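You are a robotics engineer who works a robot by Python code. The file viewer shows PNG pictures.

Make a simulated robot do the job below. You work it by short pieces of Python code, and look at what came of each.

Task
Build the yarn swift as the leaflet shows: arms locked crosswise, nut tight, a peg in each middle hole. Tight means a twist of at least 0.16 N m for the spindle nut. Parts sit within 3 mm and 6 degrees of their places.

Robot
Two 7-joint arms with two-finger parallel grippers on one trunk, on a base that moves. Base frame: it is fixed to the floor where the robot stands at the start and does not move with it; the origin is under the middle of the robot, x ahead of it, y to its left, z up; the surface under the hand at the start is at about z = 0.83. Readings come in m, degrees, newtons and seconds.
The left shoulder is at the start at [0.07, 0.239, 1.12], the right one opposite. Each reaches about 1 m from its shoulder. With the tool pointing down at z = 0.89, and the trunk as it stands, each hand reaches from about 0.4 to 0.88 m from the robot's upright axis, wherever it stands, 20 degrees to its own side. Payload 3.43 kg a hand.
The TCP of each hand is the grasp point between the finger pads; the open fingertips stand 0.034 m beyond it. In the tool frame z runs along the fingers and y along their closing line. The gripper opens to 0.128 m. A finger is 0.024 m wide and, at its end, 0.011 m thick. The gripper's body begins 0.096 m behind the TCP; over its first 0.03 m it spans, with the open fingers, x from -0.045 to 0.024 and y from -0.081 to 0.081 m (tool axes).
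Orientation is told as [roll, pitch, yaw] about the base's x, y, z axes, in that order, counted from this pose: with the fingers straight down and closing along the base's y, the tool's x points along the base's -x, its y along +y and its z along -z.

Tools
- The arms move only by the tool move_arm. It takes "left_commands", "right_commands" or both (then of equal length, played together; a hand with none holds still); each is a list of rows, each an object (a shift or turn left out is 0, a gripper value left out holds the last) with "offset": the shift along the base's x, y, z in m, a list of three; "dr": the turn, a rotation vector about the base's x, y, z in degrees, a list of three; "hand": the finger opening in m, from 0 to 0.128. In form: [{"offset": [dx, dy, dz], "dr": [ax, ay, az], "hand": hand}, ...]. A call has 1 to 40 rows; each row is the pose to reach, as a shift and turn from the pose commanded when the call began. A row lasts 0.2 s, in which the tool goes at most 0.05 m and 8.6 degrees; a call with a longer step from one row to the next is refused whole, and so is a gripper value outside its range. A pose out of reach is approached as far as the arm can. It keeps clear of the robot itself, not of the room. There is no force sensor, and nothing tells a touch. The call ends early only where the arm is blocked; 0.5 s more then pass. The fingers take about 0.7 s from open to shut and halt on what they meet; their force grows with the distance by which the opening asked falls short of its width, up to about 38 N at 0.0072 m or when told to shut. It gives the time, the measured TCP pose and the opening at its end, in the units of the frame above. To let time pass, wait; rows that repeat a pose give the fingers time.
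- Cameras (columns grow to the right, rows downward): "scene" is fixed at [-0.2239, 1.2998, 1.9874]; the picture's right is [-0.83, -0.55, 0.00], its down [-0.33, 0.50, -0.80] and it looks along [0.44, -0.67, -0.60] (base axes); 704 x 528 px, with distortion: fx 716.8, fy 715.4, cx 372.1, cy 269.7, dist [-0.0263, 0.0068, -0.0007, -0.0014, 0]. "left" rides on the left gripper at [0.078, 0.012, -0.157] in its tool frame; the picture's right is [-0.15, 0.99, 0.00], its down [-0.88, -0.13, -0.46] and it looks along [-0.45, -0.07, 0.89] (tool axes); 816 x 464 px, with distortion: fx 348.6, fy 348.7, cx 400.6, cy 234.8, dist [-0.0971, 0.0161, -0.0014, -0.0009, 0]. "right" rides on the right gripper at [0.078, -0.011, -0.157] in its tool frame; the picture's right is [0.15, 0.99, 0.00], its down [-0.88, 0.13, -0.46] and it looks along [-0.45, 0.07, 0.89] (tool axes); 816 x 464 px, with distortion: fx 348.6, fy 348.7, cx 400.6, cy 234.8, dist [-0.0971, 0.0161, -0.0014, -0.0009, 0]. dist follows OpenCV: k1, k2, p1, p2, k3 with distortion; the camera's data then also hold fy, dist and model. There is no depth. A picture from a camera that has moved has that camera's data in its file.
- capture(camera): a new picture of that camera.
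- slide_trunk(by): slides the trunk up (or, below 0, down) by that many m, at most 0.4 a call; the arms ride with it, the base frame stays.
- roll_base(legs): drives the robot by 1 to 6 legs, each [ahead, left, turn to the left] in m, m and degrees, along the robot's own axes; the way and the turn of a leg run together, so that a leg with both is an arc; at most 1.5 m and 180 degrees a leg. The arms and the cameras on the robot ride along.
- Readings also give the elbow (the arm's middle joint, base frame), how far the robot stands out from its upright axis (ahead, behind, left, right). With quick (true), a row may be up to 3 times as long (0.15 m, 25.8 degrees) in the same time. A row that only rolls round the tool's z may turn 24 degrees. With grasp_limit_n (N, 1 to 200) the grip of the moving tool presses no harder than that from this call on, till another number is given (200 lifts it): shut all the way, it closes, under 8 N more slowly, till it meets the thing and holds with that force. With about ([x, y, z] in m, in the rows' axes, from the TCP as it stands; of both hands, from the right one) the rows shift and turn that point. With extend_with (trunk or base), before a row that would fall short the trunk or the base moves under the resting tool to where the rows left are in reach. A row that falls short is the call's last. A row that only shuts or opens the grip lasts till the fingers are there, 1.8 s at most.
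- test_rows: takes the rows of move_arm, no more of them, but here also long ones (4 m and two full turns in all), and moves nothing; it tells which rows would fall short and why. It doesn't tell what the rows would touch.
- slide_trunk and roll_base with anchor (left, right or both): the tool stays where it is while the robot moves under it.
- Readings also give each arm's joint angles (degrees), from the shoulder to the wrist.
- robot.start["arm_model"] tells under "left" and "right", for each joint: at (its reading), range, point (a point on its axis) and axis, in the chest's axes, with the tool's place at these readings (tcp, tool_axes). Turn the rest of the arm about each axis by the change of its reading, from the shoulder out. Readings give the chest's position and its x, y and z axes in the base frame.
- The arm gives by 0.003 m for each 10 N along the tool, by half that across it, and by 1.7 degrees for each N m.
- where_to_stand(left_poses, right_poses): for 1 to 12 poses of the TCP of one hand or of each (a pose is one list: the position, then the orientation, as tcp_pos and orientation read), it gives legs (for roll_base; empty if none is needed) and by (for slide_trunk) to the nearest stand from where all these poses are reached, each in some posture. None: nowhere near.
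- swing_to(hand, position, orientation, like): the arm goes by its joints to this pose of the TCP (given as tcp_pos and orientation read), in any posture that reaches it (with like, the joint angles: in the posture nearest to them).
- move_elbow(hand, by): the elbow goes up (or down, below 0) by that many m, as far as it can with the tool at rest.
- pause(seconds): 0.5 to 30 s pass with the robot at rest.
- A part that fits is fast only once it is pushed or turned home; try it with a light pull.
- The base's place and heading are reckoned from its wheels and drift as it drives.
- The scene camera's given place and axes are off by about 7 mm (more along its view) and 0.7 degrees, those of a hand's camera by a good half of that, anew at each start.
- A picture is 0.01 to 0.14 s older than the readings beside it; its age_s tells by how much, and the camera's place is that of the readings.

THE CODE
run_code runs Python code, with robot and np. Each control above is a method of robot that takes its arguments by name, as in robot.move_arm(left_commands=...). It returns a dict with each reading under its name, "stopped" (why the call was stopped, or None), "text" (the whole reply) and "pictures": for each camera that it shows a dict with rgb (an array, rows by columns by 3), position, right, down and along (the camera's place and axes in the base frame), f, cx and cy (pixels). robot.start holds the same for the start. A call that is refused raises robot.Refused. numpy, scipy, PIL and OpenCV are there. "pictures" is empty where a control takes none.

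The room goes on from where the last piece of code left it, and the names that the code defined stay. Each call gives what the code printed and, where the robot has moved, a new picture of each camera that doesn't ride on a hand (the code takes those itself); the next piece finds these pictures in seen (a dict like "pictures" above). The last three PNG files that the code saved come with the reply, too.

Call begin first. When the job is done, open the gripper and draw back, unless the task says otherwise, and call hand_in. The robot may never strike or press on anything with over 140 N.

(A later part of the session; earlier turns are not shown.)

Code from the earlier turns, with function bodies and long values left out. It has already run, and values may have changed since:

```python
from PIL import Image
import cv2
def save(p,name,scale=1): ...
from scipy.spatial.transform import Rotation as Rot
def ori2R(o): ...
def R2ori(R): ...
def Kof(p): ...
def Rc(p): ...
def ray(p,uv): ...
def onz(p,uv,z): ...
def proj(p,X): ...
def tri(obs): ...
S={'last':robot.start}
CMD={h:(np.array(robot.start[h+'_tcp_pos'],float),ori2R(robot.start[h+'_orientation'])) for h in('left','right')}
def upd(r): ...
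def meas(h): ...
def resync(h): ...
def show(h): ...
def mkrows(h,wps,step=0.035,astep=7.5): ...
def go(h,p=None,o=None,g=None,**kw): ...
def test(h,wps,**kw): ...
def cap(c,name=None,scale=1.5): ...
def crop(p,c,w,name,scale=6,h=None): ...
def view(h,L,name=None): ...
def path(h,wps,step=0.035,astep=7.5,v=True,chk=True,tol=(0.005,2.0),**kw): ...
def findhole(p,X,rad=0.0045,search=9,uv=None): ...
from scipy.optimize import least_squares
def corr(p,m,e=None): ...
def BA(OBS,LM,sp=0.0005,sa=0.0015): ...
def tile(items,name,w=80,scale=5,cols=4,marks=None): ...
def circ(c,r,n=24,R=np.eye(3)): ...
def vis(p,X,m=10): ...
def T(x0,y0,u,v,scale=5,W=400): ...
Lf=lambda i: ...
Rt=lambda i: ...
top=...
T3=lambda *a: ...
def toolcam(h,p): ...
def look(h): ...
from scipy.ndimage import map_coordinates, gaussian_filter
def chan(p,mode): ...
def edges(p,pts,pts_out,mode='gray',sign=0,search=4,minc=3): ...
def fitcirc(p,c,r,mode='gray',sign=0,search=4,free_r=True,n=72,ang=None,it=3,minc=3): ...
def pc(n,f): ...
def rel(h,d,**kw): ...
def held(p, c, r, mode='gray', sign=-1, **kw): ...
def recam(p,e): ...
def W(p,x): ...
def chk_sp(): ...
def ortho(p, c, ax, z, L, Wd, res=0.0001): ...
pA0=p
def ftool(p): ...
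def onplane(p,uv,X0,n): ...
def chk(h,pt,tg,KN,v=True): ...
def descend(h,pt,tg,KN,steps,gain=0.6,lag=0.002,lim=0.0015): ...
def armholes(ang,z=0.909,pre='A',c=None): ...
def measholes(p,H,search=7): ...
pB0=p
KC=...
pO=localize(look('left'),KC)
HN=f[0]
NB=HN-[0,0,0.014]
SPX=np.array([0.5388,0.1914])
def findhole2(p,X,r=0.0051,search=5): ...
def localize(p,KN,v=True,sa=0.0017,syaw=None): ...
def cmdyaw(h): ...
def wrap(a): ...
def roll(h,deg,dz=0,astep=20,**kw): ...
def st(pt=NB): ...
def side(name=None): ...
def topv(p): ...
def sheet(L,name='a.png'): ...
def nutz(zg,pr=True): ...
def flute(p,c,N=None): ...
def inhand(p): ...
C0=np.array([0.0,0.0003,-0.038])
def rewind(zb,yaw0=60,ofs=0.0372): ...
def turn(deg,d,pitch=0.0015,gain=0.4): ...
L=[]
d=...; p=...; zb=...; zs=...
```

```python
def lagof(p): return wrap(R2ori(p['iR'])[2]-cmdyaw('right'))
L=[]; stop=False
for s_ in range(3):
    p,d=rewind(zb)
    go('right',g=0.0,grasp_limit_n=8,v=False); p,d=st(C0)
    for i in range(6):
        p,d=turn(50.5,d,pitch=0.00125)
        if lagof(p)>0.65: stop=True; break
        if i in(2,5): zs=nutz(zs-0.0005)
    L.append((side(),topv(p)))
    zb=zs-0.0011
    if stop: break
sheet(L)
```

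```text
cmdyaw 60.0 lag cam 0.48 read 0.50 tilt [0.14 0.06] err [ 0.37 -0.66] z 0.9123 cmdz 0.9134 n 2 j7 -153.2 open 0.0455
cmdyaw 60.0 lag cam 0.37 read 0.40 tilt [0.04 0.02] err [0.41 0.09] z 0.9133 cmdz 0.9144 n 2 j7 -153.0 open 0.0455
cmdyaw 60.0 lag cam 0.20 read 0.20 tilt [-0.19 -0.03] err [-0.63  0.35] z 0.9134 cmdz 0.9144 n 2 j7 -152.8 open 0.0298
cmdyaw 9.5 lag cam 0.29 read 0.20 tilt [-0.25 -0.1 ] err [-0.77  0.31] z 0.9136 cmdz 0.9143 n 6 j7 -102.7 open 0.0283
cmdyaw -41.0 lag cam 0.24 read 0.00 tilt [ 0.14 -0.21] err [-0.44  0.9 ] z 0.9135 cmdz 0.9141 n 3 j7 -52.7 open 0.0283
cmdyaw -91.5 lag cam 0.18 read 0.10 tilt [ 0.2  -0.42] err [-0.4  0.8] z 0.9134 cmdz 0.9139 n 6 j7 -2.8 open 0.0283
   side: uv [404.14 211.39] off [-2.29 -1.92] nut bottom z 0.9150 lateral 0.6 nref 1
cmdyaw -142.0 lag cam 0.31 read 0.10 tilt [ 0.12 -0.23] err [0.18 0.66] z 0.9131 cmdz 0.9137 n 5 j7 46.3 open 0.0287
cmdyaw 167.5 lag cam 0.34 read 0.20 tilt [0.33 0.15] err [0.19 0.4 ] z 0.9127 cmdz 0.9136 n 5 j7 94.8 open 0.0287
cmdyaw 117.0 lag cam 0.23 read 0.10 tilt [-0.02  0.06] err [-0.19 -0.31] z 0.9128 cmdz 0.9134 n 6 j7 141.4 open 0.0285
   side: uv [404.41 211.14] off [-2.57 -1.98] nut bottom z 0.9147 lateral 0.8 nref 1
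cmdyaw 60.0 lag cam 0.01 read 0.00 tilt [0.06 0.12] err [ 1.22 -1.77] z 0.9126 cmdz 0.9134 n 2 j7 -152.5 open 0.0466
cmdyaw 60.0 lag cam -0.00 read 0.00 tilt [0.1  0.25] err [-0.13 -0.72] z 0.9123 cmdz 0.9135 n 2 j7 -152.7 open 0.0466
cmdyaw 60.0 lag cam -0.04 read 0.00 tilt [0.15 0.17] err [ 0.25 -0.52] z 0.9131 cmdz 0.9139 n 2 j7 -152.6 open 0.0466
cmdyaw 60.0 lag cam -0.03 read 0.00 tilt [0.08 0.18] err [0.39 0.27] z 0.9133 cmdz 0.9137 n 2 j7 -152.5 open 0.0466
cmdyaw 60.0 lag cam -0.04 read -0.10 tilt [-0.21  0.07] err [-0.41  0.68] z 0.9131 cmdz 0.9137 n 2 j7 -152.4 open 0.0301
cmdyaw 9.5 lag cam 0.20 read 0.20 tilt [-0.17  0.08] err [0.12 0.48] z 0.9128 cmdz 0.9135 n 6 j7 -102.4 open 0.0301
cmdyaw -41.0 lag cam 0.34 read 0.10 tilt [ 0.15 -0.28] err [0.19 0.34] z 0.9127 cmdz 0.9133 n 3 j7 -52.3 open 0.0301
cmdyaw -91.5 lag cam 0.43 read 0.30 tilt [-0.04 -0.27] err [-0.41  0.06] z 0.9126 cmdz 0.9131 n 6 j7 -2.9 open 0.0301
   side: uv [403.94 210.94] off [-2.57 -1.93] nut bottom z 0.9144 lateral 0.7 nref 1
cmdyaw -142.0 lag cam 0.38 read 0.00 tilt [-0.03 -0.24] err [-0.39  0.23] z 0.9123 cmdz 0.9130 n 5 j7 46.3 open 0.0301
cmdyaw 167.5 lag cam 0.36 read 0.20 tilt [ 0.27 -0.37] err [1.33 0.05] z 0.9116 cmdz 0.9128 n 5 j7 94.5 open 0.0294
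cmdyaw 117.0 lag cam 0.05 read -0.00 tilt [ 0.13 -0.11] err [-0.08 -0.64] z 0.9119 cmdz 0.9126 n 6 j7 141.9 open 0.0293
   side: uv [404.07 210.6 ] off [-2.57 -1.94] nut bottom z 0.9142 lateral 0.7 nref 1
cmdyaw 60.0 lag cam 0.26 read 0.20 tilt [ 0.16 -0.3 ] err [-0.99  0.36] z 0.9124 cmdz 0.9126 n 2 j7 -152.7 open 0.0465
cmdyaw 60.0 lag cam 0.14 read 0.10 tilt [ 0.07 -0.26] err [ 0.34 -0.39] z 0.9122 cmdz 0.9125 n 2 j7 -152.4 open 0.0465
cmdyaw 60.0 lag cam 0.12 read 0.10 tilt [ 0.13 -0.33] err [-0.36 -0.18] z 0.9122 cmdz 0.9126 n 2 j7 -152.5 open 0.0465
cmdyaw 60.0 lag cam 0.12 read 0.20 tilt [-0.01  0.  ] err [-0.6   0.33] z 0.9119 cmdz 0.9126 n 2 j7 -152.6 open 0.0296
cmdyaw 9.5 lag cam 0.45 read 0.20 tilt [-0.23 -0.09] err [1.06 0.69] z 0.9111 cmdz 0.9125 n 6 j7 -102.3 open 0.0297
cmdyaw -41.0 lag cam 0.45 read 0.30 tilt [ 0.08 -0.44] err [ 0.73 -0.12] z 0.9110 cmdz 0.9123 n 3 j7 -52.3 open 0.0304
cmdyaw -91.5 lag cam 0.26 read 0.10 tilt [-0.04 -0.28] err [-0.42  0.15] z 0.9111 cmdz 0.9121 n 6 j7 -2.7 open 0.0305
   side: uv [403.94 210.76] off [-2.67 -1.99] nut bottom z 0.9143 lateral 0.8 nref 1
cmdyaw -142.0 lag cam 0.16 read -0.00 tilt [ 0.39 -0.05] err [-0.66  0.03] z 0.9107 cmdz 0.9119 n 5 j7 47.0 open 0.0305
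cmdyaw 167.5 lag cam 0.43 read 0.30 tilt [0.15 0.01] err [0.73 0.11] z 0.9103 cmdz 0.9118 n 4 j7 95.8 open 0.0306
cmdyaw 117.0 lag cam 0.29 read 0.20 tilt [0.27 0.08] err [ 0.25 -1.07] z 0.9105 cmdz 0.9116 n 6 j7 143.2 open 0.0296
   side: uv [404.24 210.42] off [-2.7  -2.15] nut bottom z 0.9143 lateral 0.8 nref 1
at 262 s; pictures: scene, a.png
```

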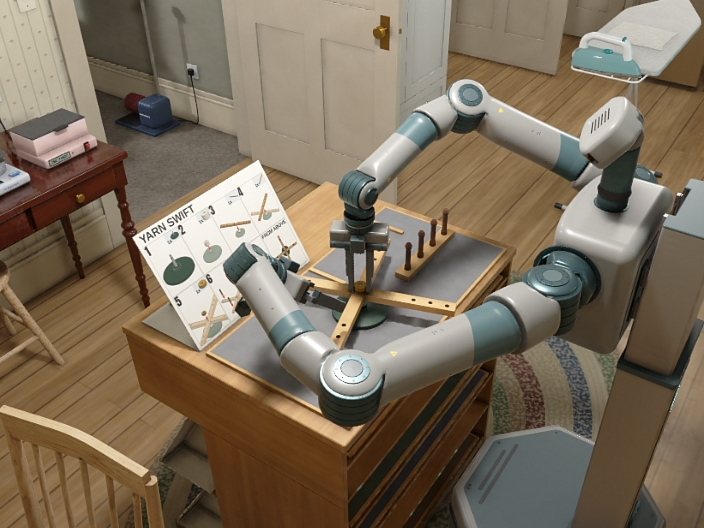

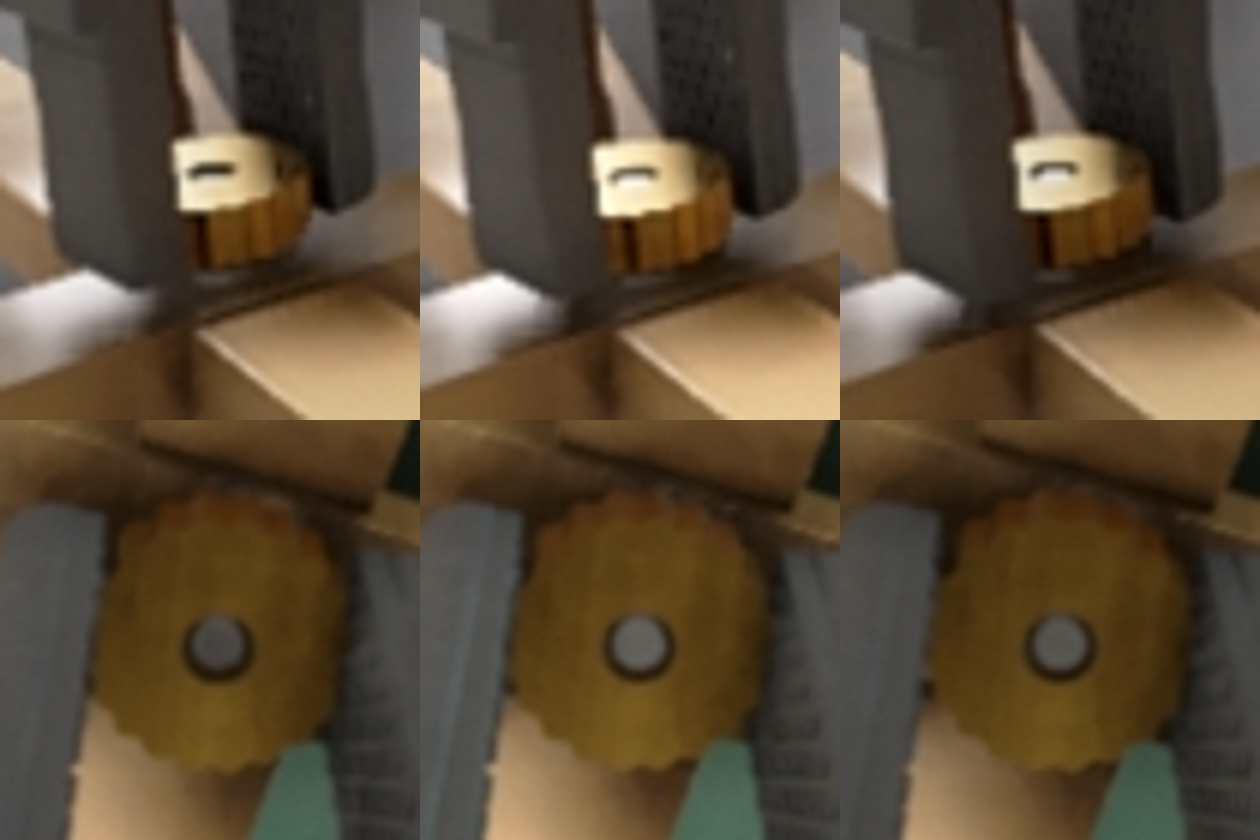

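```python
p,d=rewind(0.9109,ofs=0.0368)
def polar(p,c,r0=0.012,r1=0.020,nr=33):
    q=ftool(p); t=np.radians(np.arange(-180,180,0.5)); r=np.linspace(r0,r1,nr); Rr,Tt=np.meshgrid(r,t,indexing='ij')
    X=np.c_[c[0]+(Rr*np.cos(Tt)).ravel(),c[1]+(Rr*np.sin(Tt)).ravel(),np.full(Rr.size,c[2])]; u=proj(q,X).astype(np.float32)
    return cv2.remap(p['rgb'],u[:,0].reshape(Rr.shape),u[:,1].reshape(Rr.shape),cv2.INTER_CUBIC)
cN=np.array([0,0.0003,-0.0228])
f=fitcirc(ftool(p),cN,0.0041,'red',1,search=3,minc=1); pc('hole',f)
save(np.vstack([polar(p,f[0])]),'b.png',2)
q=look('left'); sheet([(side(),topv(p))])
```

```text
cmdyaw 60.0 lag cam 0.24 read 0.20 tilt [-0.13 -0.07] err [-0.46 -0.96] z 0.9105 cmdz 0.9116 n 2 j7 -152.6 open 0.0457
cmdyaw 60.0 lag cam 0.21 read 0.10 tilt [-0.12 -0.23] err [-0.59 -0.13] z 0.9103 cmdz 0.9109 n 2 j7 -152.4 open 0.0457
cmdyaw 60.0 lag cam 0.21 read 0.10 tilt [-0.17 -0.17] err [ 0.55 -0.18] z 0.9091 cmdz 0.9104 n 2 j7 -152.2 open 0.0457
cmdyaw 60.0 lag cam 0.20 read 0.10 tilt [-0.17 -0.17] err [ 0.54 -0.16] z 0.9091 cmdz 0.9109 n 2 j7 -152.2 open 0.0457
hole ('c', array([ 0.0008, -0.0008, -0.0228]), 'r 4.41', 'n', 72, 'med 0.05')
at 269 s; pictures: scene, b.png, a.png
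```

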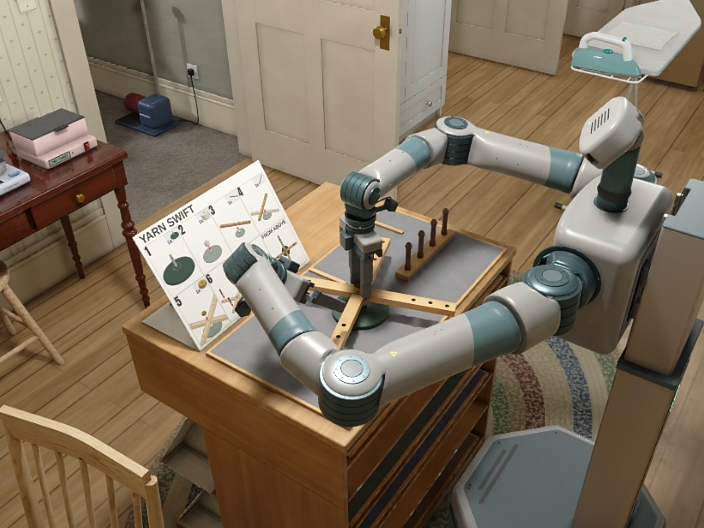

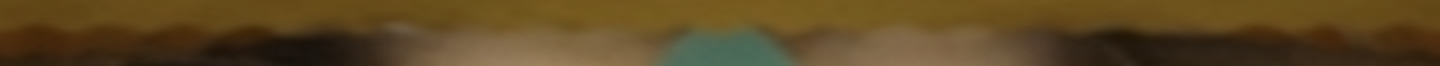

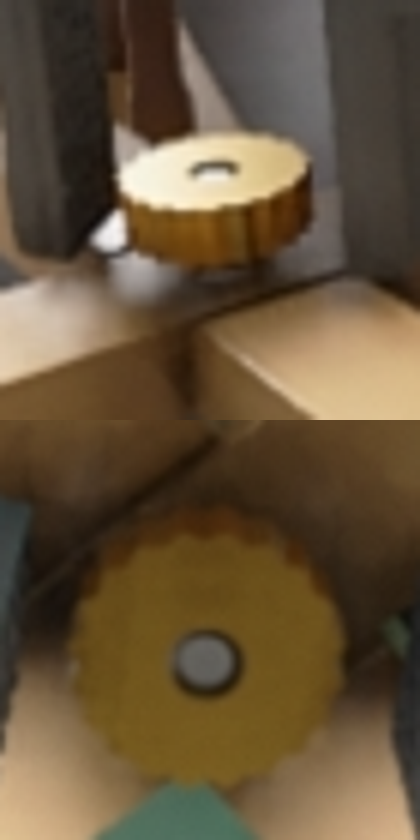

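```python
def sidecam():
    q=look('left'); ob=[]
    for nme in ('A4','A5','A6','B0','B1','B2','B4','A0','A1','A2'):
        X=KC[nme]; u=proj(q,X)+np.array(S.get('off',(-2.6,-2.0))); g=q['rgb'][...,0].astype(np.float32)
        dist=(X-q['position'])@q['along']; w=int(0.0051*q['f']/dist*1.5)+2; hh=max(3,int(w*0.7))
        x0,y0=int(round(u[0])),int(round(u[1])); m=g[y0-hh:y0+hh+1,x0-w:x0+w+1]; hi=np.median(m)
        if hi<120: continue
        m=np.clip(0.8*hi-m,0,0.45*hi); yy,xx=np.mgrid[y0-hh:y0+hh+1,x0-w:x0+w+1]
        if m.sum()<50 or m[0].sum()+m[-1].sum()+m[:,0].sum()+m[:,-1].sum()>0.03*m.sum(): continue
        ob.append((nme,X,np.array([(m*xx).sum(),(m*yy).sum()])/m.sum()))
    f=lambda e:np.r_[(proj(recam(q,e),[o[1] for o in ob]).reshape(-1,2)-[o[2] for o in ob]).ravel()/0.2,e[:3]/0.002,e[3:]/np.array([0.003,0.003,0.02])]
    s=least_squares(f,np.zeros(6),x_scale=0.001,loss='soft_l1',f_scale=2)
    print('   sidecam',[o[0] for o in ob],np.round(s.x[:3]*1000,1),np.round(np.degrees(s.x[3:]),2),'rms %.2f'%(np.sqrt(np.mean(s.fun[:-6]**2))*.2))
    return recam(q,s.x)
def nutz2(zg):
    q=sidecam(); t=np.radians(np.r_[np.arange(60,121,4),np.arange(240,301,4)]); dv=np.c_[np.cos(t),np.sin(t),0*t]
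    z=zg+0.014
    for k in range(3):
        c=np.r_[SPX,z]; e=edges(q,c+0.0155*dv,c+0.017*dv,'gray',-1,search=3)
        r_=[]
        for i,uv in e:
            X=c+0.0155*dv[i]; du=proj(q,X+[0,0,0.001])-proj(q,X); r_.append((t[i]<np.pi,(uv-proj(q,X))[1]/du[1]*0.001))
        a=np.median([x[1] for x in r_ if x[0]]); b=np.median([x[1] for x in r_ if not x[0]]); z+=(a+b)/2
    print('   nut bottom (side) %.4f  near/far %.2f %.2f'%(z-0.014,a*1000,b*1000)); return z-0.014,q
zz,q=nutz2(0.912)
tile([(q,[*SPX,0.92],'')],'a.png',w=70,scale=10,cols=1,marks=np.r_[circ([*SPX,zz+0.014],0.0155),circ([*SPX,zz],0.0155),circ(top,0.003)])
def flute(p,c,N=22,a=38):
    im=polar(p,c).astype(np.float32); t=np.radians(np.arange(-180,180,0.5)); sel=np.abs(t)<np.radians(a)
    g=im[...,2]; inner=g[2:8].mean(0); outer=g[22:27].mean(0); inner=gaussian_filter(inner,6); outer=gaussian_filter(outer,2)
    s=((g[8:22]-inner)/np.maximum(outer-inner,8)).sum(0)[sel]; tt=t[sel]
    w=np.hanning(sel.sum()); A=np.c_[np.cos(N*tt),np.sin(N*tt),np.ones_like(tt),tt,tt**2]
    co=np.linalg.lstsq(A*np.sqrt(w)[:,None],s*np.sqrt(w),rcond=None)[0]
    return np.degrees(np.arctan2(co[1],co[0]))/N,np.hypot(co[0],co[1])
print([(N,np.round(flute(p,f[0],N,60),2)) for N in (18,20,21,22,23,24)])
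```

```text
sidecam ['A4', 'A5', 'A6'] [ 0.7 -1.6  0.4] [0.02 0.01 0.59] rms 0.17
   nut bottom (side) 0.9124  near/far -0.17 0.19
[(18, array([9.28, 0.15])), (20, array([8.3 , 0.53])), (21, array([7.91, 0.54])), (22, array([7.61, 0.45])), (23, array([7.45, 0.33])), (24, array([7.5 , 0.25]))]
at 269 s; pictures: a.png
```

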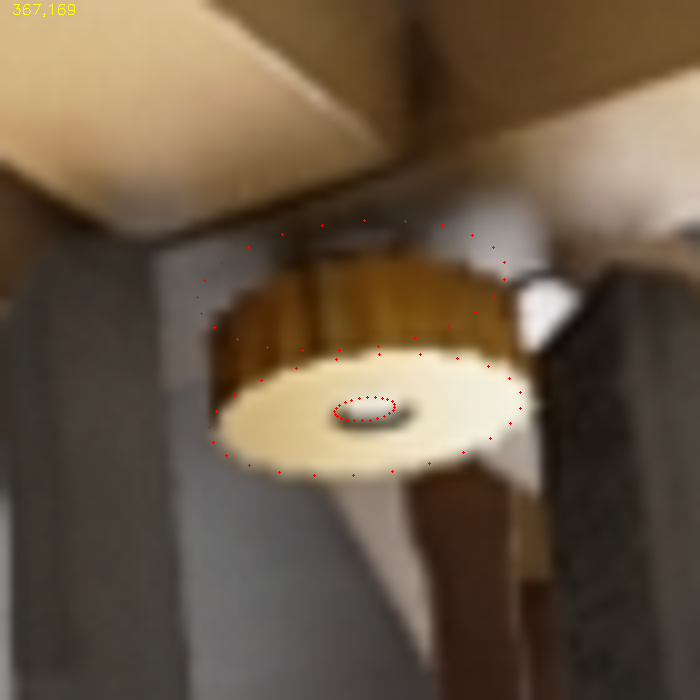

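```python
def nutc(p):
    f=fitcirc(ftool(p),cN,0.0043,'red',1,search=3,minc=1,free_r=False); return f[0] if f else cN
def flute(p,c,N=20,a=42):
    im=polar(p,c).astype(np.float32); t=np.radians(np.arange(-180,180,0.5)); sel=np.abs(t)<np.radians(a)
    g=im[...,2]; inner=g[2:8].mean(0); outer=g[22:27].mean(0); inner=gaussian_filter(inner,6); outer=gaussian_filter(outer,2)
    s=((g[8:22]-inner)/np.maximum(outer-inner,8)).sum(0)[sel]; tt=t[sel]
    w=np.hanning(sel.sum()); A=np.c_[np.cos(N*tt),np.sin(N*tt),np.ones_like(tt),tt,tt**2]
    co=np.linalg.lstsq(A*np.sqrt(w)[:,None],s*np.sqrt(w),rcond=None)[0]
    return np.degrees(np.arctan2(co[1],co[0]))/N,np.hypot(co[0],co[1])
def fl(p):
    c=nutc(p); print('      nut c',np.round(c[:2]*1000,1),'flute',np.round(flute(p,c),2))
rel('right',[0,0,0.001],v=False)
go('right',g=0.0,grasp_limit_n=8,v=False); p,d=st(C0); fl(p); L=[]
for i in range(12):
    p,d=turn(25.2,d,pitch=0.00125); fl(p)
    if i%3==2: L.append((side(),topv(p)))
    if lagof(p)>0.62: break
L.append((side(),topv(p))); sheet(L[-4:])
```

```text
cmdyaw 60.0 lag cam 0.18 read 0.10 tilt [-0.09  0.2 ] err [-0.63  0.42] z 0.9108 cmdz 0.9119 n 2 j7 -152.5 open 0.0287
      nut c [-0.1  0.4] flute [4.32 0.28]
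cmdyaw 34.8 lag cam 0.44 read 0.20 tilt [-0.19  0.01] err [0.03 0.68] z 0.9104 cmdz 0.9118 n 5 j7 -127.3 open 0.0307
      nut c [0.3 0.4] flute [8.47 0.45]
cmdyaw 9.6 lag cam 0.38 read 0.10 tilt [-0.15 -0.04] err [0.82 0.55] z 0.9102 cmdz 0.9117 n 6 j7 -102.2 open 0.0299
      nut c [1.1 0.4] flute [-2.58  0.64]
cmdyaw -15.6 lag cam 0.43 read 0.20 tilt [-0.16 -0.16] err [0.33 0.33] z 0.9101 cmdz 0.9116 n 4 j7 -77.4 open 0.0301
      nut c [0.6 0.5] flute [-8.12  0.75]
cmdyaw -40.8 lag cam 0.58 read 0.40 tilt [-0.11 -0.36] err [0.06 0.44] z 0.9109 cmdz 0.9115 n 3 j7 -52.7 open 0.0304
      nut c [0.1 0.4] flute [-3.38  0.34]
cmdyaw -66.0 lag cam 0.26 read 0.10 tilt [-0.18 -0.15] err [-0.15 -0.09] z 0.9107 cmdz 0.9114 n 6 j7 -27.6 open 0.0291
      nut c [0.5 0.3] flute [-7.12  0.34]
cmdyaw -91.2 lag cam 0.29 read 0.20 tilt [-0.03 -0.17] err [-0.48  0.06] z 0.9105 cmdz 0.9113 n 6 j7 -2.7 open 0.0304
      nut c [0.3 0.3] flute [-2.01  0.42]
cmdyaw -116.4 lag cam 0.03 read 0.10 tilt [ 0.13 -0.01] err [-0.37 -0.66] z 0.9102 cmdz 0.9113 n 2 j7 22.2 open 0.0285
      nut c [0.7 0.3] flute [0.62 0.76]
cmdyaw -141.6 lag cam 0.43 read 0.20 tilt [ 0.28 -0.07] err [-0.34  0.32] z 0.9096 cmdz 0.9112 n 5 j7 46.6 open 0.0305
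      nut c [0.6 0.4] flute [-2.02  0.4 ]
cmdyaw -166.8 lag cam 0.34 read 0.10 tilt [ 0.37 -0.28] err [0.26 0.58] z 0.9092 cmdz 0.9111 n 6 j7 71.0 open 0.0294
      nut c [0.1 0.6] flute [-2.48  0.35]
cmdyaw 168.0 lag cam 0.43 read 0.20 tilt [ 0.37 -0.26] err [0.81 0.17] z 0.9091 cmdz 0.9110 n 4 j7 95.4 open 0.0304
      nut c [-0.5  0.6] flute [-1.76  0.62]
cmdyaw 142.8 lag cam 0.21 read 0.10 tilt [ 0.26 -0.02] err [ 0.64 -0.66] z 0.9094 cmdz 0.9109 n 3 j7 119.3 open 0.03
      nut c [-0.9  0.6] flute [3.54 0.85]
cmdyaw 117.6 lag cam 0.24 read 0.10 tilt [0.13 0.12] err [ 0.34 -1.21] z 0.9101 cmdz 0.9108 n 6 j7 143.1 open 0.0298
      nut c [-1.5  0.5] flute [-2.87  0.94]
at 287 s; pictures: scene, a.png
```

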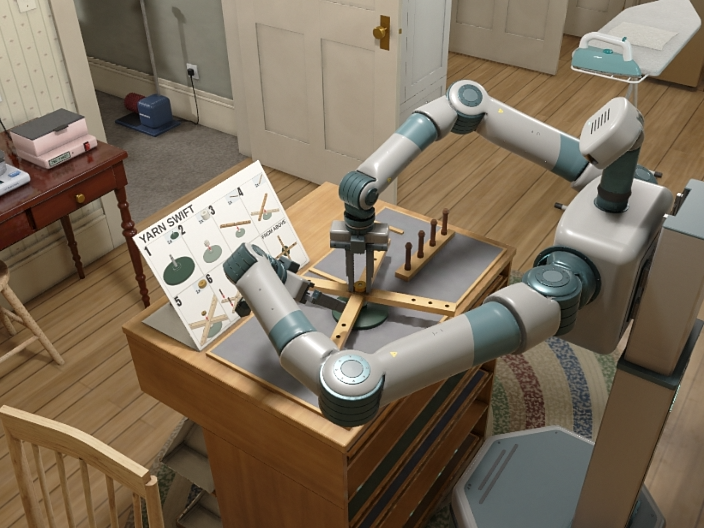

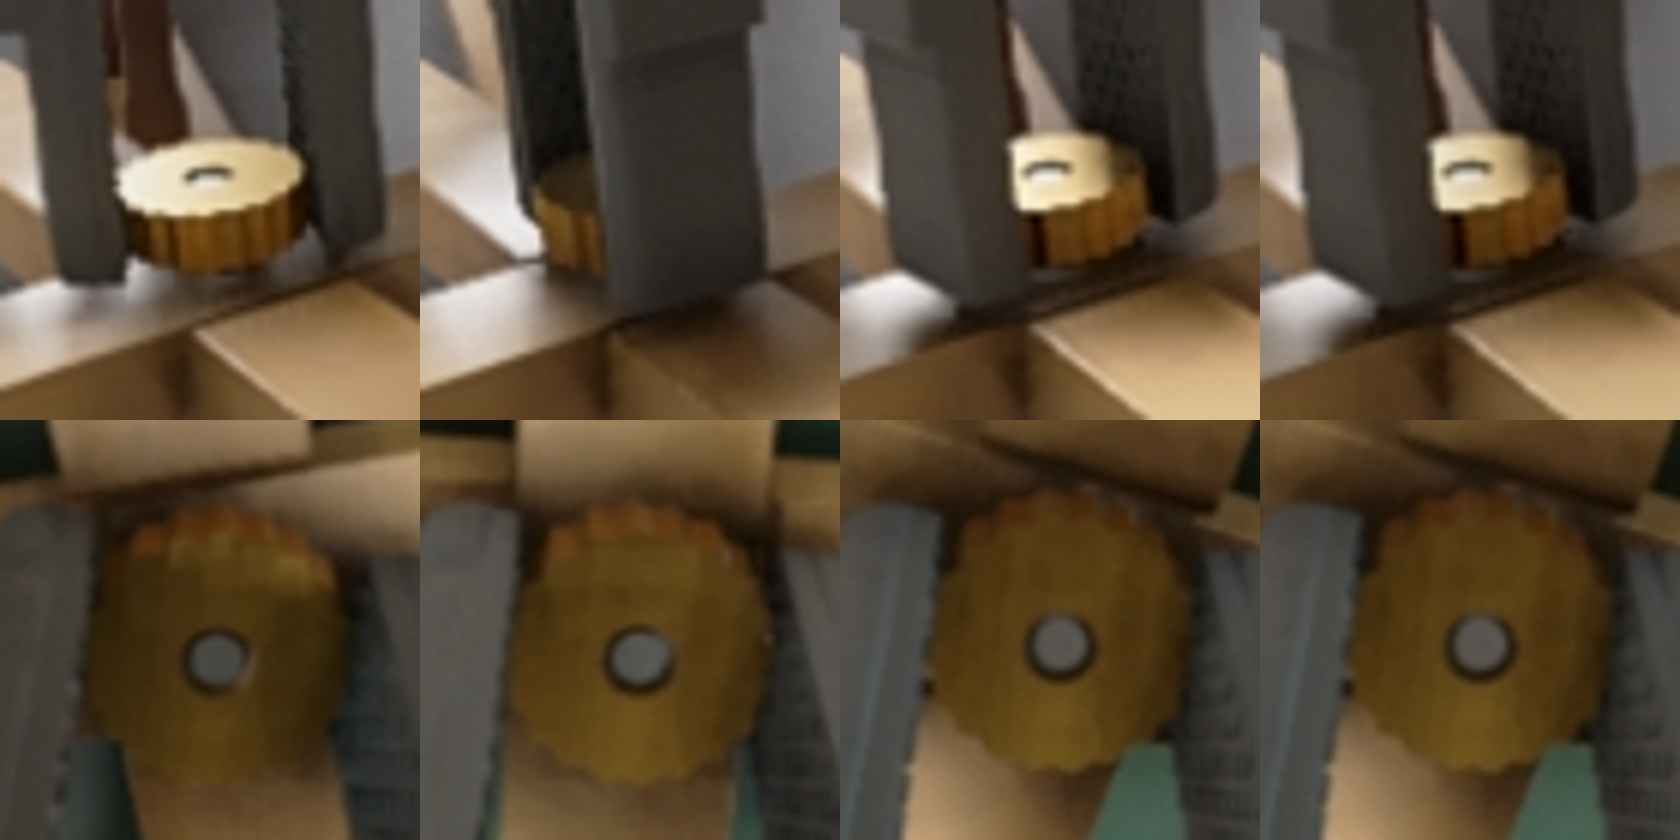

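```python
go('right',g=0.046,v=False)
a=(60-cmdyaw('right'))%360
roll('right',a/2,v=False); roll('right',a/2,v=False)
RP=CMD['right']
go('right',RP[0]+[0,0,0.07]); go('right',RP[0]+[0,-0.08,0.09])
LP=CMD['left']
go('left',[0.548,0.27,0.955],[0,-62,-95],step=0.02,astep=4,tol=(0.006,2))
q=look('left'); save(np.ascontiguousarray(q['rgb'][::-1,::-1]),'b.png',1.5)
u=proj(q,[*SPX,0.915]); x0,y0=int(u[0])-45,int(u[1])-35
save(np.array(Image.fromarray(np.ascontiguousarray(q['rgb'][y0:y0+70,x0:x0+90][::-1,::-1])).resize((1080,840),Image.BICUBIC)),'a.png')
print(q['position'])
```

```text
right t 292.8 pos [0.5372, 0.1928, 1.0175] ori [-0.1, -0.3, 60.2] open 0.0457 q [102.2, -8.7, -84.9, 76.5, -79.4, 95.6, -154.0] stopped None
   err mm [-2.1 -0.2 -1.3] deg [ 0.21 -0.24  0.2 ]
right t 293.8 pos [0.5362, 0.1121, 1.0392] ori [0.0, -0.2, 60.1] open 0.0457 q [102.9, 2.1, -83.1, 88.6, -77.5, 97.3, -152.1] stopped None
   err mm [-3.1 -0.9  0.4] deg [ 0.17 -0.1   0.1 ]
left t 295.2 pos [0.5471, 0.2679, 0.9556] ori [-0.7, -62.0, -94.5] open 0.1282 q [74.1, 67.5, -77.2, 99.7, 143.1, -66.4, -77.4] stopped None
   err mm [-0.9 -2.1  0.6] deg [ 0.03  0.33 -0.12]
[0.5725 0.4368 0.9607]
at 295 s; pictures: scene, b.png, a.png
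```

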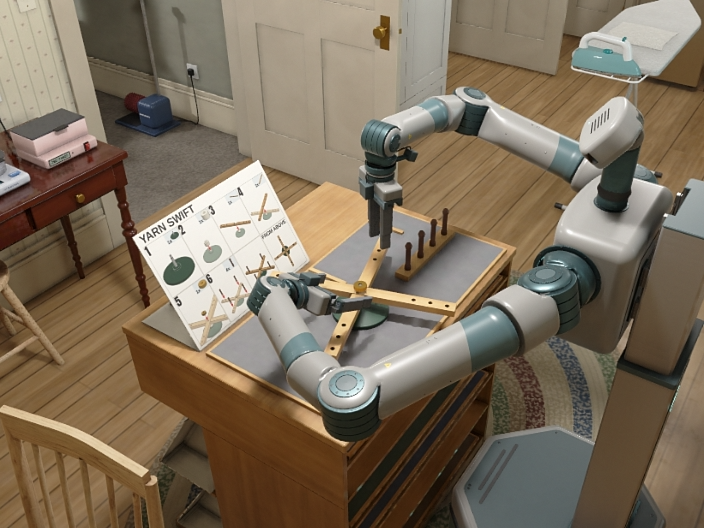

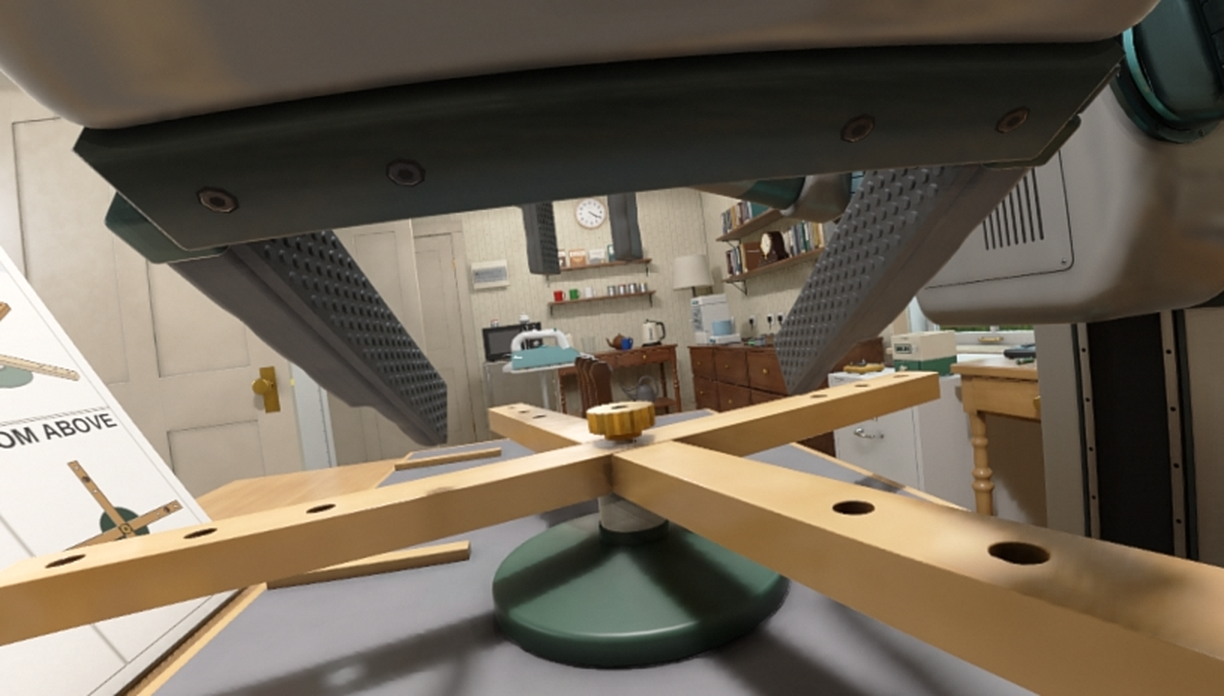

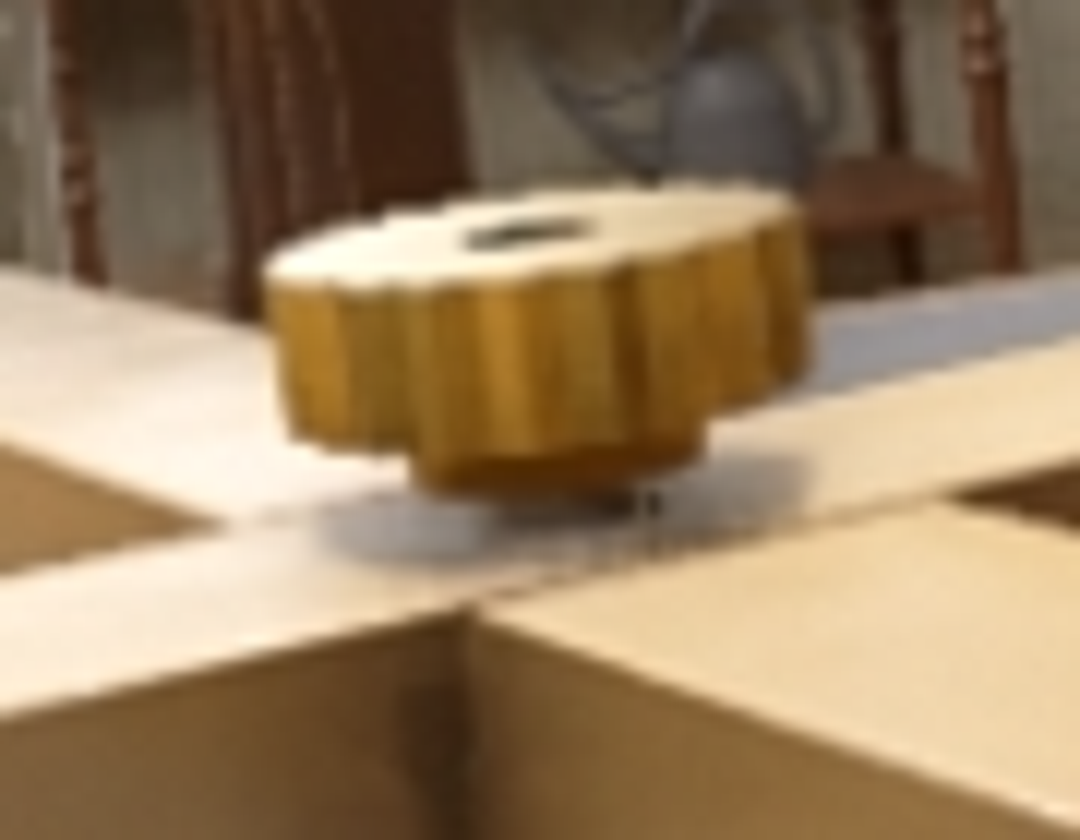

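```python
def stud(p,lab,w=70,scale=8,zs=(0.9095,0.9115,0.9135,0.9255)):
    n=np.r_[p['position'][:2]-SPX,0]; n/=np.linalg.norm(n); e=np.array([-n[1],n[0],0])
    a=np.arange(-0.02,0.0201,0.0001); b=np.arange(0.935,0.885,-0.0001); A,B=np.meshgrid(a,b)
    X=np.r_[SPX,0]+A.ravel()[:,None]*e+B.ravel()[:,None]*np.array([0,0,1.]); u=proj(p,X).astype(np.float32)
    im=cv2.remap(p['rgb'],u[:,0].reshape(A.shape),u[:,1].reshape(A.shape),cv2.INTER_CUBIC)
    for z in np.arange(0.89,0.931,0.005):
        i=int(round((0.935-z)/0.0001)); cv2.line(im,(0,i),(110,i),(255,0,0),1); cv2.line(im,(290,i),(400,i),(255,0,0),1); cv2.putText(im,'%.3f'%z,(2,i-2),0,0.4,(255,0,0),1)
    el=np.degrees(np.arctan2(p['position'][2]-0.915,np.linalg.norm(p['position'][:2]-SPX))); cv2.putText(im,'%s el %.0f'%(lab,el),(100,14),0,0.5,(255,255,0),1)
    return im
save(np.hstack([stud(pA0,'pA0'),stud(pB0,'pB0'),stud(pO,'pO'),stud(q,'now')]),'a.png')
```

```text
at 295 s; pictures: a.png
```

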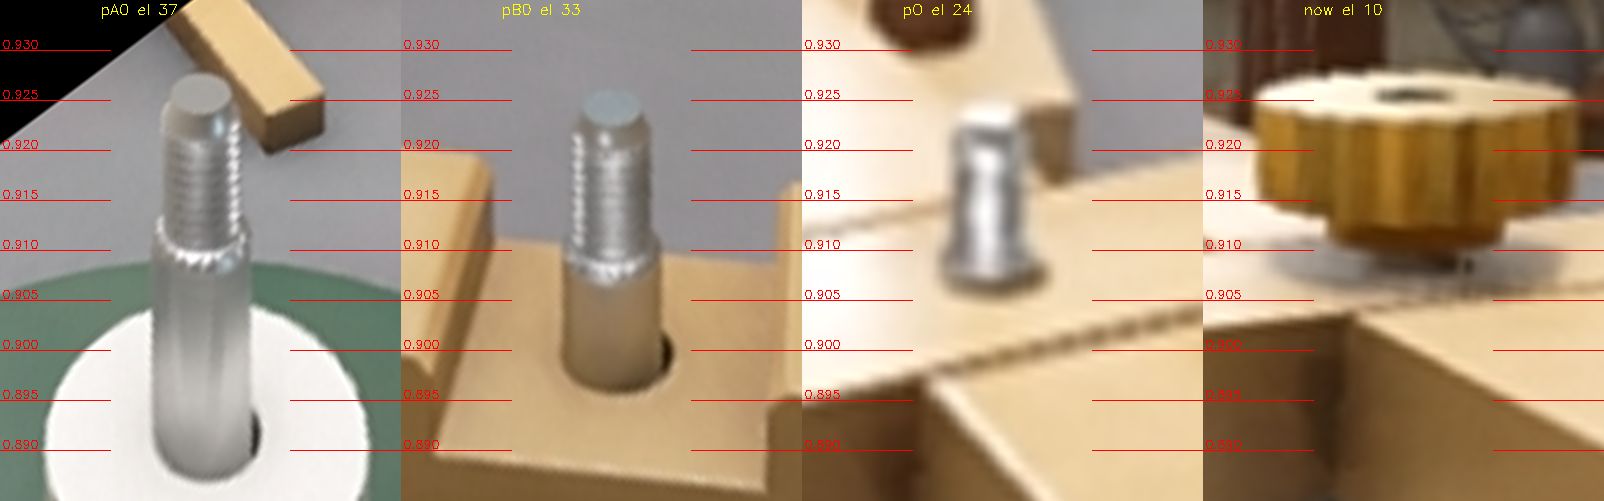

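```python
go('left',[0.553,0.325,0.962],step=0.02,tol=(0.006,2),v=False)
go('right',RP[0]+[0,0,0.07],v=False); go('right',RP[0]+[0,0,0.01],v=False,step=0.02)
roll('right',-135,v=False)
p,d=st(C0)
for k in range(4):
    dz=0.9485-p['ip'][2]
    if np.linalg.norm(d)<0.0004 and abs(dz)<0.0007: break
    rel('right',[0.7*d[0],0.7*d[1],0.8*dz],v=False); p,d=st(C0)
# unloaded lag for the same small steps
for i in range(5):
    roll('right',-1,v=False); p,d=st(C0)
fl(p); q=look('left'); save(np.ascontiguousarray(q['rgb'][::-1,::-1]),'b.png',1.5); save(p,'a.png',1.5)
```

```text
cmdyaw -75.0 lag cam 0.46 read 0.30 tilt [-0.17 -0.37] err [0.28 0.21] z 0.9197 cmdz 0.9208 n 6 j7 -19.0 open 0.0457
cmdyaw -75.0 lag cam 0.62 read 0.40 tilt [-0.19 -0.41] err [-0.23 -0.35] z 0.9128 cmdz 0.9135 n 6 j7 -19.1 open 0.0457
cmdyaw -75.0 lag cam 0.66 read 0.40 tilt [-0.14 -0.36] err [0.19 0.39] z 0.9115 cmdz 0.9116 n 6 j7 -19.0 open 0.0457
cmdyaw -75.0 lag cam 0.65 read 0.40 tilt [-0.17 -0.31] err [0.7  0.52] z 0.9104 cmdz 0.9109 n 6 j7 -18.9 open 0.0457
cmdyaw -75.0 lag cam 0.62 read 0.50 tilt [-0.2  -0.37] err [-1.02  0.49] z 0.9102 cmdz 0.9109 n 6 j7 -19.2 open 0.0457
cmdyaw -76.0 lag cam 0.28 read 0.10 tilt [ 0.17 -0.19] err [-1.35 -0.28] z 0.9101 cmdz 0.9109 n 6 j7 -17.6 open 0.0457
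cmdyaw -77.0 lag cam 0.42 read 0.20 tilt [ 0.15 -0.29] err [-0.33 -0.22] z 0.9099 cmdz 0.9109 n 6 j7 -16.6 open 0.0457
cmdyaw -78.0 lag cam 0.35 read 0.20 tilt [ 0.04 -0.31] err [ 0.24 -0.2 ] z 0.9098 cmdz 0.9109 n 6 j7 -15.5 open 0.0457
cmdyaw -79.0 lag cam 0.41 read 0.30 tilt [-0.21  0.05] err [ 0.23 -0.79] z 0.9097 cmdz 0.9109 n 6 j7 -14.8 open 0.0457
cmdyaw -80.0 lag cam 0.35 read 0.20 tilt [-0.17 -0.35] err [-0.59 -0.31] z 0.9106 cmdz 0.9109 n 6 j7 -13.9 open 0.0457
      nut c [0.7 0. ] flute [3.17 0.76]
at 305 s; pictures: scene, b.png, a.png
```

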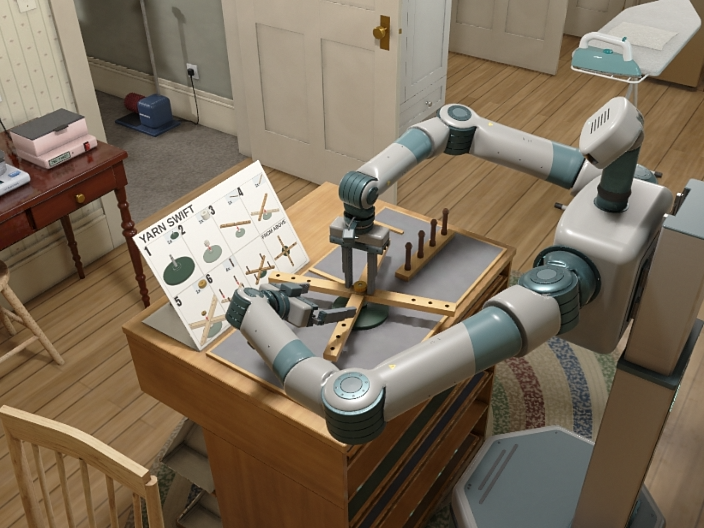

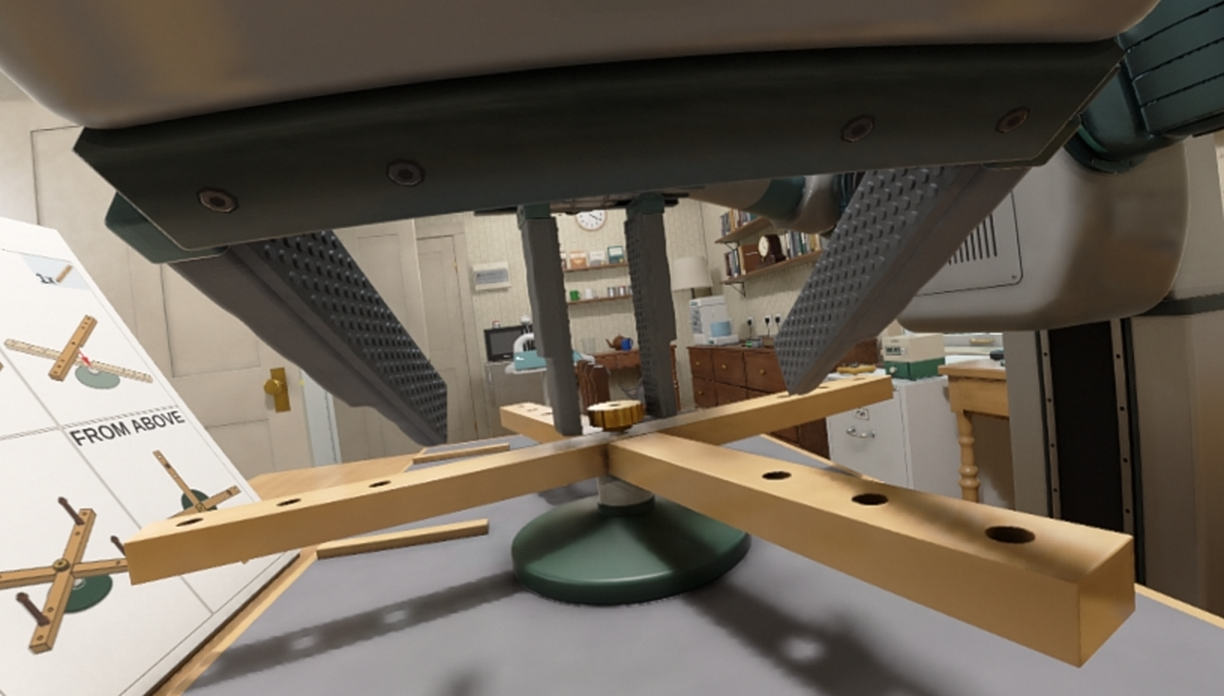

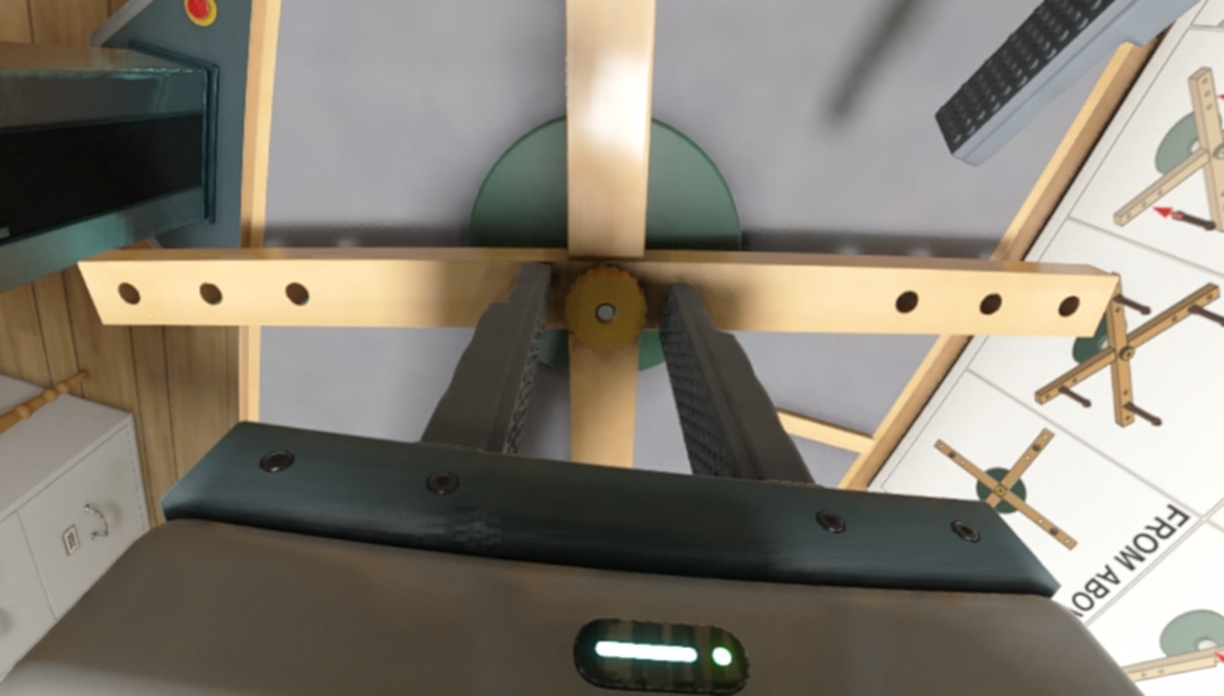

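```python
def rlag(): return wrap(S['last']['right_orientation'][2]-cmdyaw('right'))
def side2():
    q=look('left'); u=proj(q,[*SPX,0.918]); x0,y0=int(u[0])-35,int(u[1])-35
    return np.array(Image.fromarray(np.ascontiguousarray(q['rgb'][y0:y0+70,x0:x0+70][::-1,::-1])).resize((420,420),Image.BICUBIC))
go('right',g=0.0,grasp_limit_n=25,v=False); p,d=st(C0); fl(p); L=[(side2(),topv(p))]
for i in range(12):
    roll('right',-2,v=False); p,d=st(C0); fl(p); L.append((side2(),topv(p)))
    if rlag()>0.75 or lagof(p)>0.95: break
sheet([L[0],L[len(L)//3],L[2*len(L)//3],L[-1]])
```

```text
cmdyaw -80.0 lag cam 0.38 read 0.20 tilt [-0.16 -0.18] err [-0.35 -0.44] z 0.9106 cmdz 0.9109 n 6 j7 -13.9 open 0.0294
      nut c [0.8 0.2] flute [1.63 0.35]
cmdyaw -82.0 lag cam 1.02 read 0.80 tilt [-0.19 -0.22] err [-0.31 -0.39] z 0.9105 cmdz 0.9109 n 6 j7 -12.6 open 0.0294
      nut c [0.8 0.2] flute [4.27 0.17]
at 307 s; pictures: scene, a.png
```

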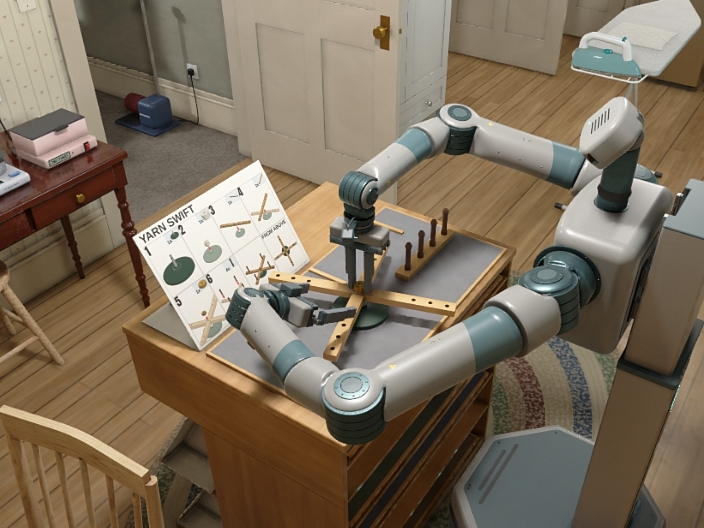

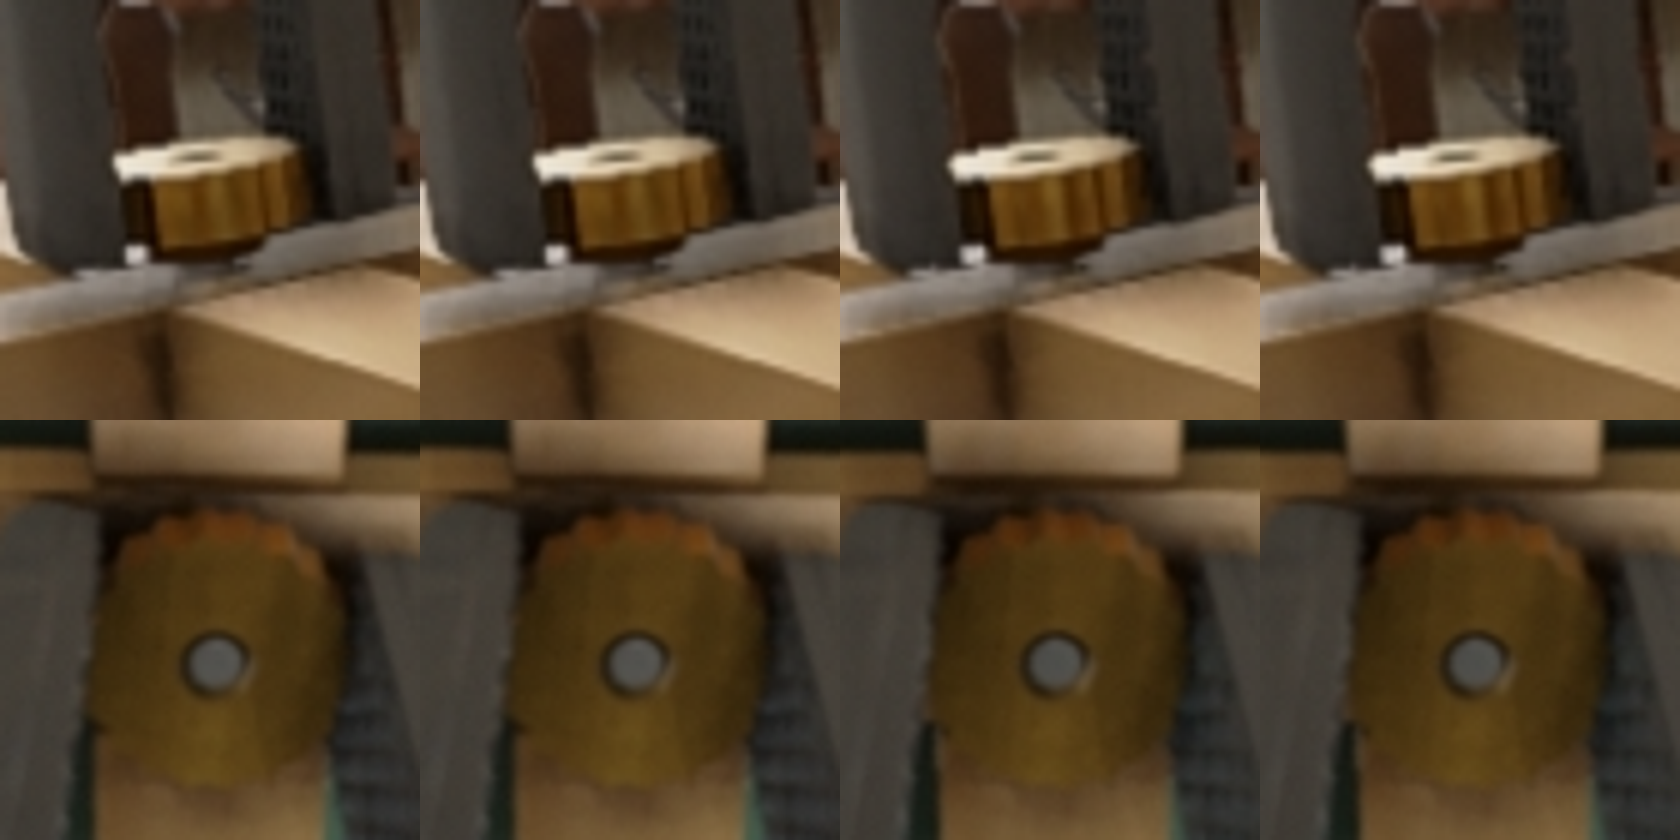

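```python
upd(robot.pause(seconds=1.0)); p,d=st(C0)
L=[(side2(),topv(p))]
for i in range(6):
    roll('right',-1,v=False); p,d=st(C0); fl(p); L.append((side2(),topv(p)))
    if rlag()>1.05 or lagof(p)>1.3: break
sheet([L[0],L[len(L)//3],L[2*len(L)//3],L[-1]])
```

```text
cmdyaw -82.0 lag cam 0.83 read 0.70 tilt [-0.16 -0.24] err [-0.32 -0.38] z 0.9105 cmdz 0.9109 n 6 j7 -12.5 open 0.0294
cmdyaw -83.0 lag cam 0.98 read 0.80 tilt [-0.16 -0.16] err [-0.3  -0.37] z 0.9106 cmdz 0.9109 n 6 j7 -11.6 open 0.0294
      nut c [0.8 0.2] flute [3.13 0.58]
cmdyaw -84.0 lag cam 1.00 read 0.80 tilt [-0.23 -0.25] err [-0.42 -0.38] z 0.9105 cmdz 0.9109 n 6 j7 -10.7 open 0.0294
      nut c [0.8 0.2] flute [4.19 0.54]
cmdyaw -85.0 lag cam 1.03 read 0.80 tilt [-0.25 -0.27] err [-0.39 -0.37] z 0.9105 cmdz 0.9109 n 6 j7 -9.7 open 0.0294
      nut c [0.8 0.2] flute [2.45 0.61]
cmdyaw -86.0 lag cam 1.00 read 0.90 tilt [-0.12 -0.07] err [-0.44 -0.41] z 0.9105 cmdz 0.9109 n 6 j7 -8.6 open 0.0294
      nut c [0.7 0.2] flute [3.06 0.54]
cmdyaw -87.0 lag cam 1.06 read 0.80 tilt [-0.2  -0.09] err [-0.42 -0.39] z 0.9105 cmdz 0.9109 n 6 j7 -7.7 open 0.0294
      nut c [0.7 0.2] flute [3.75 0.45]
cmdyaw -88.0 lag cam 1.01 read 0.80 tilt [-0.25 -0.21] err [-0.43 -0.38] z 0.9105 cmdz 0.9109 n 6 j7 -6.7 open 0.0294
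      nut c [0.7 0.2] flute [4.65 0.46]
at 311 s; pictures: scene, a.png
```

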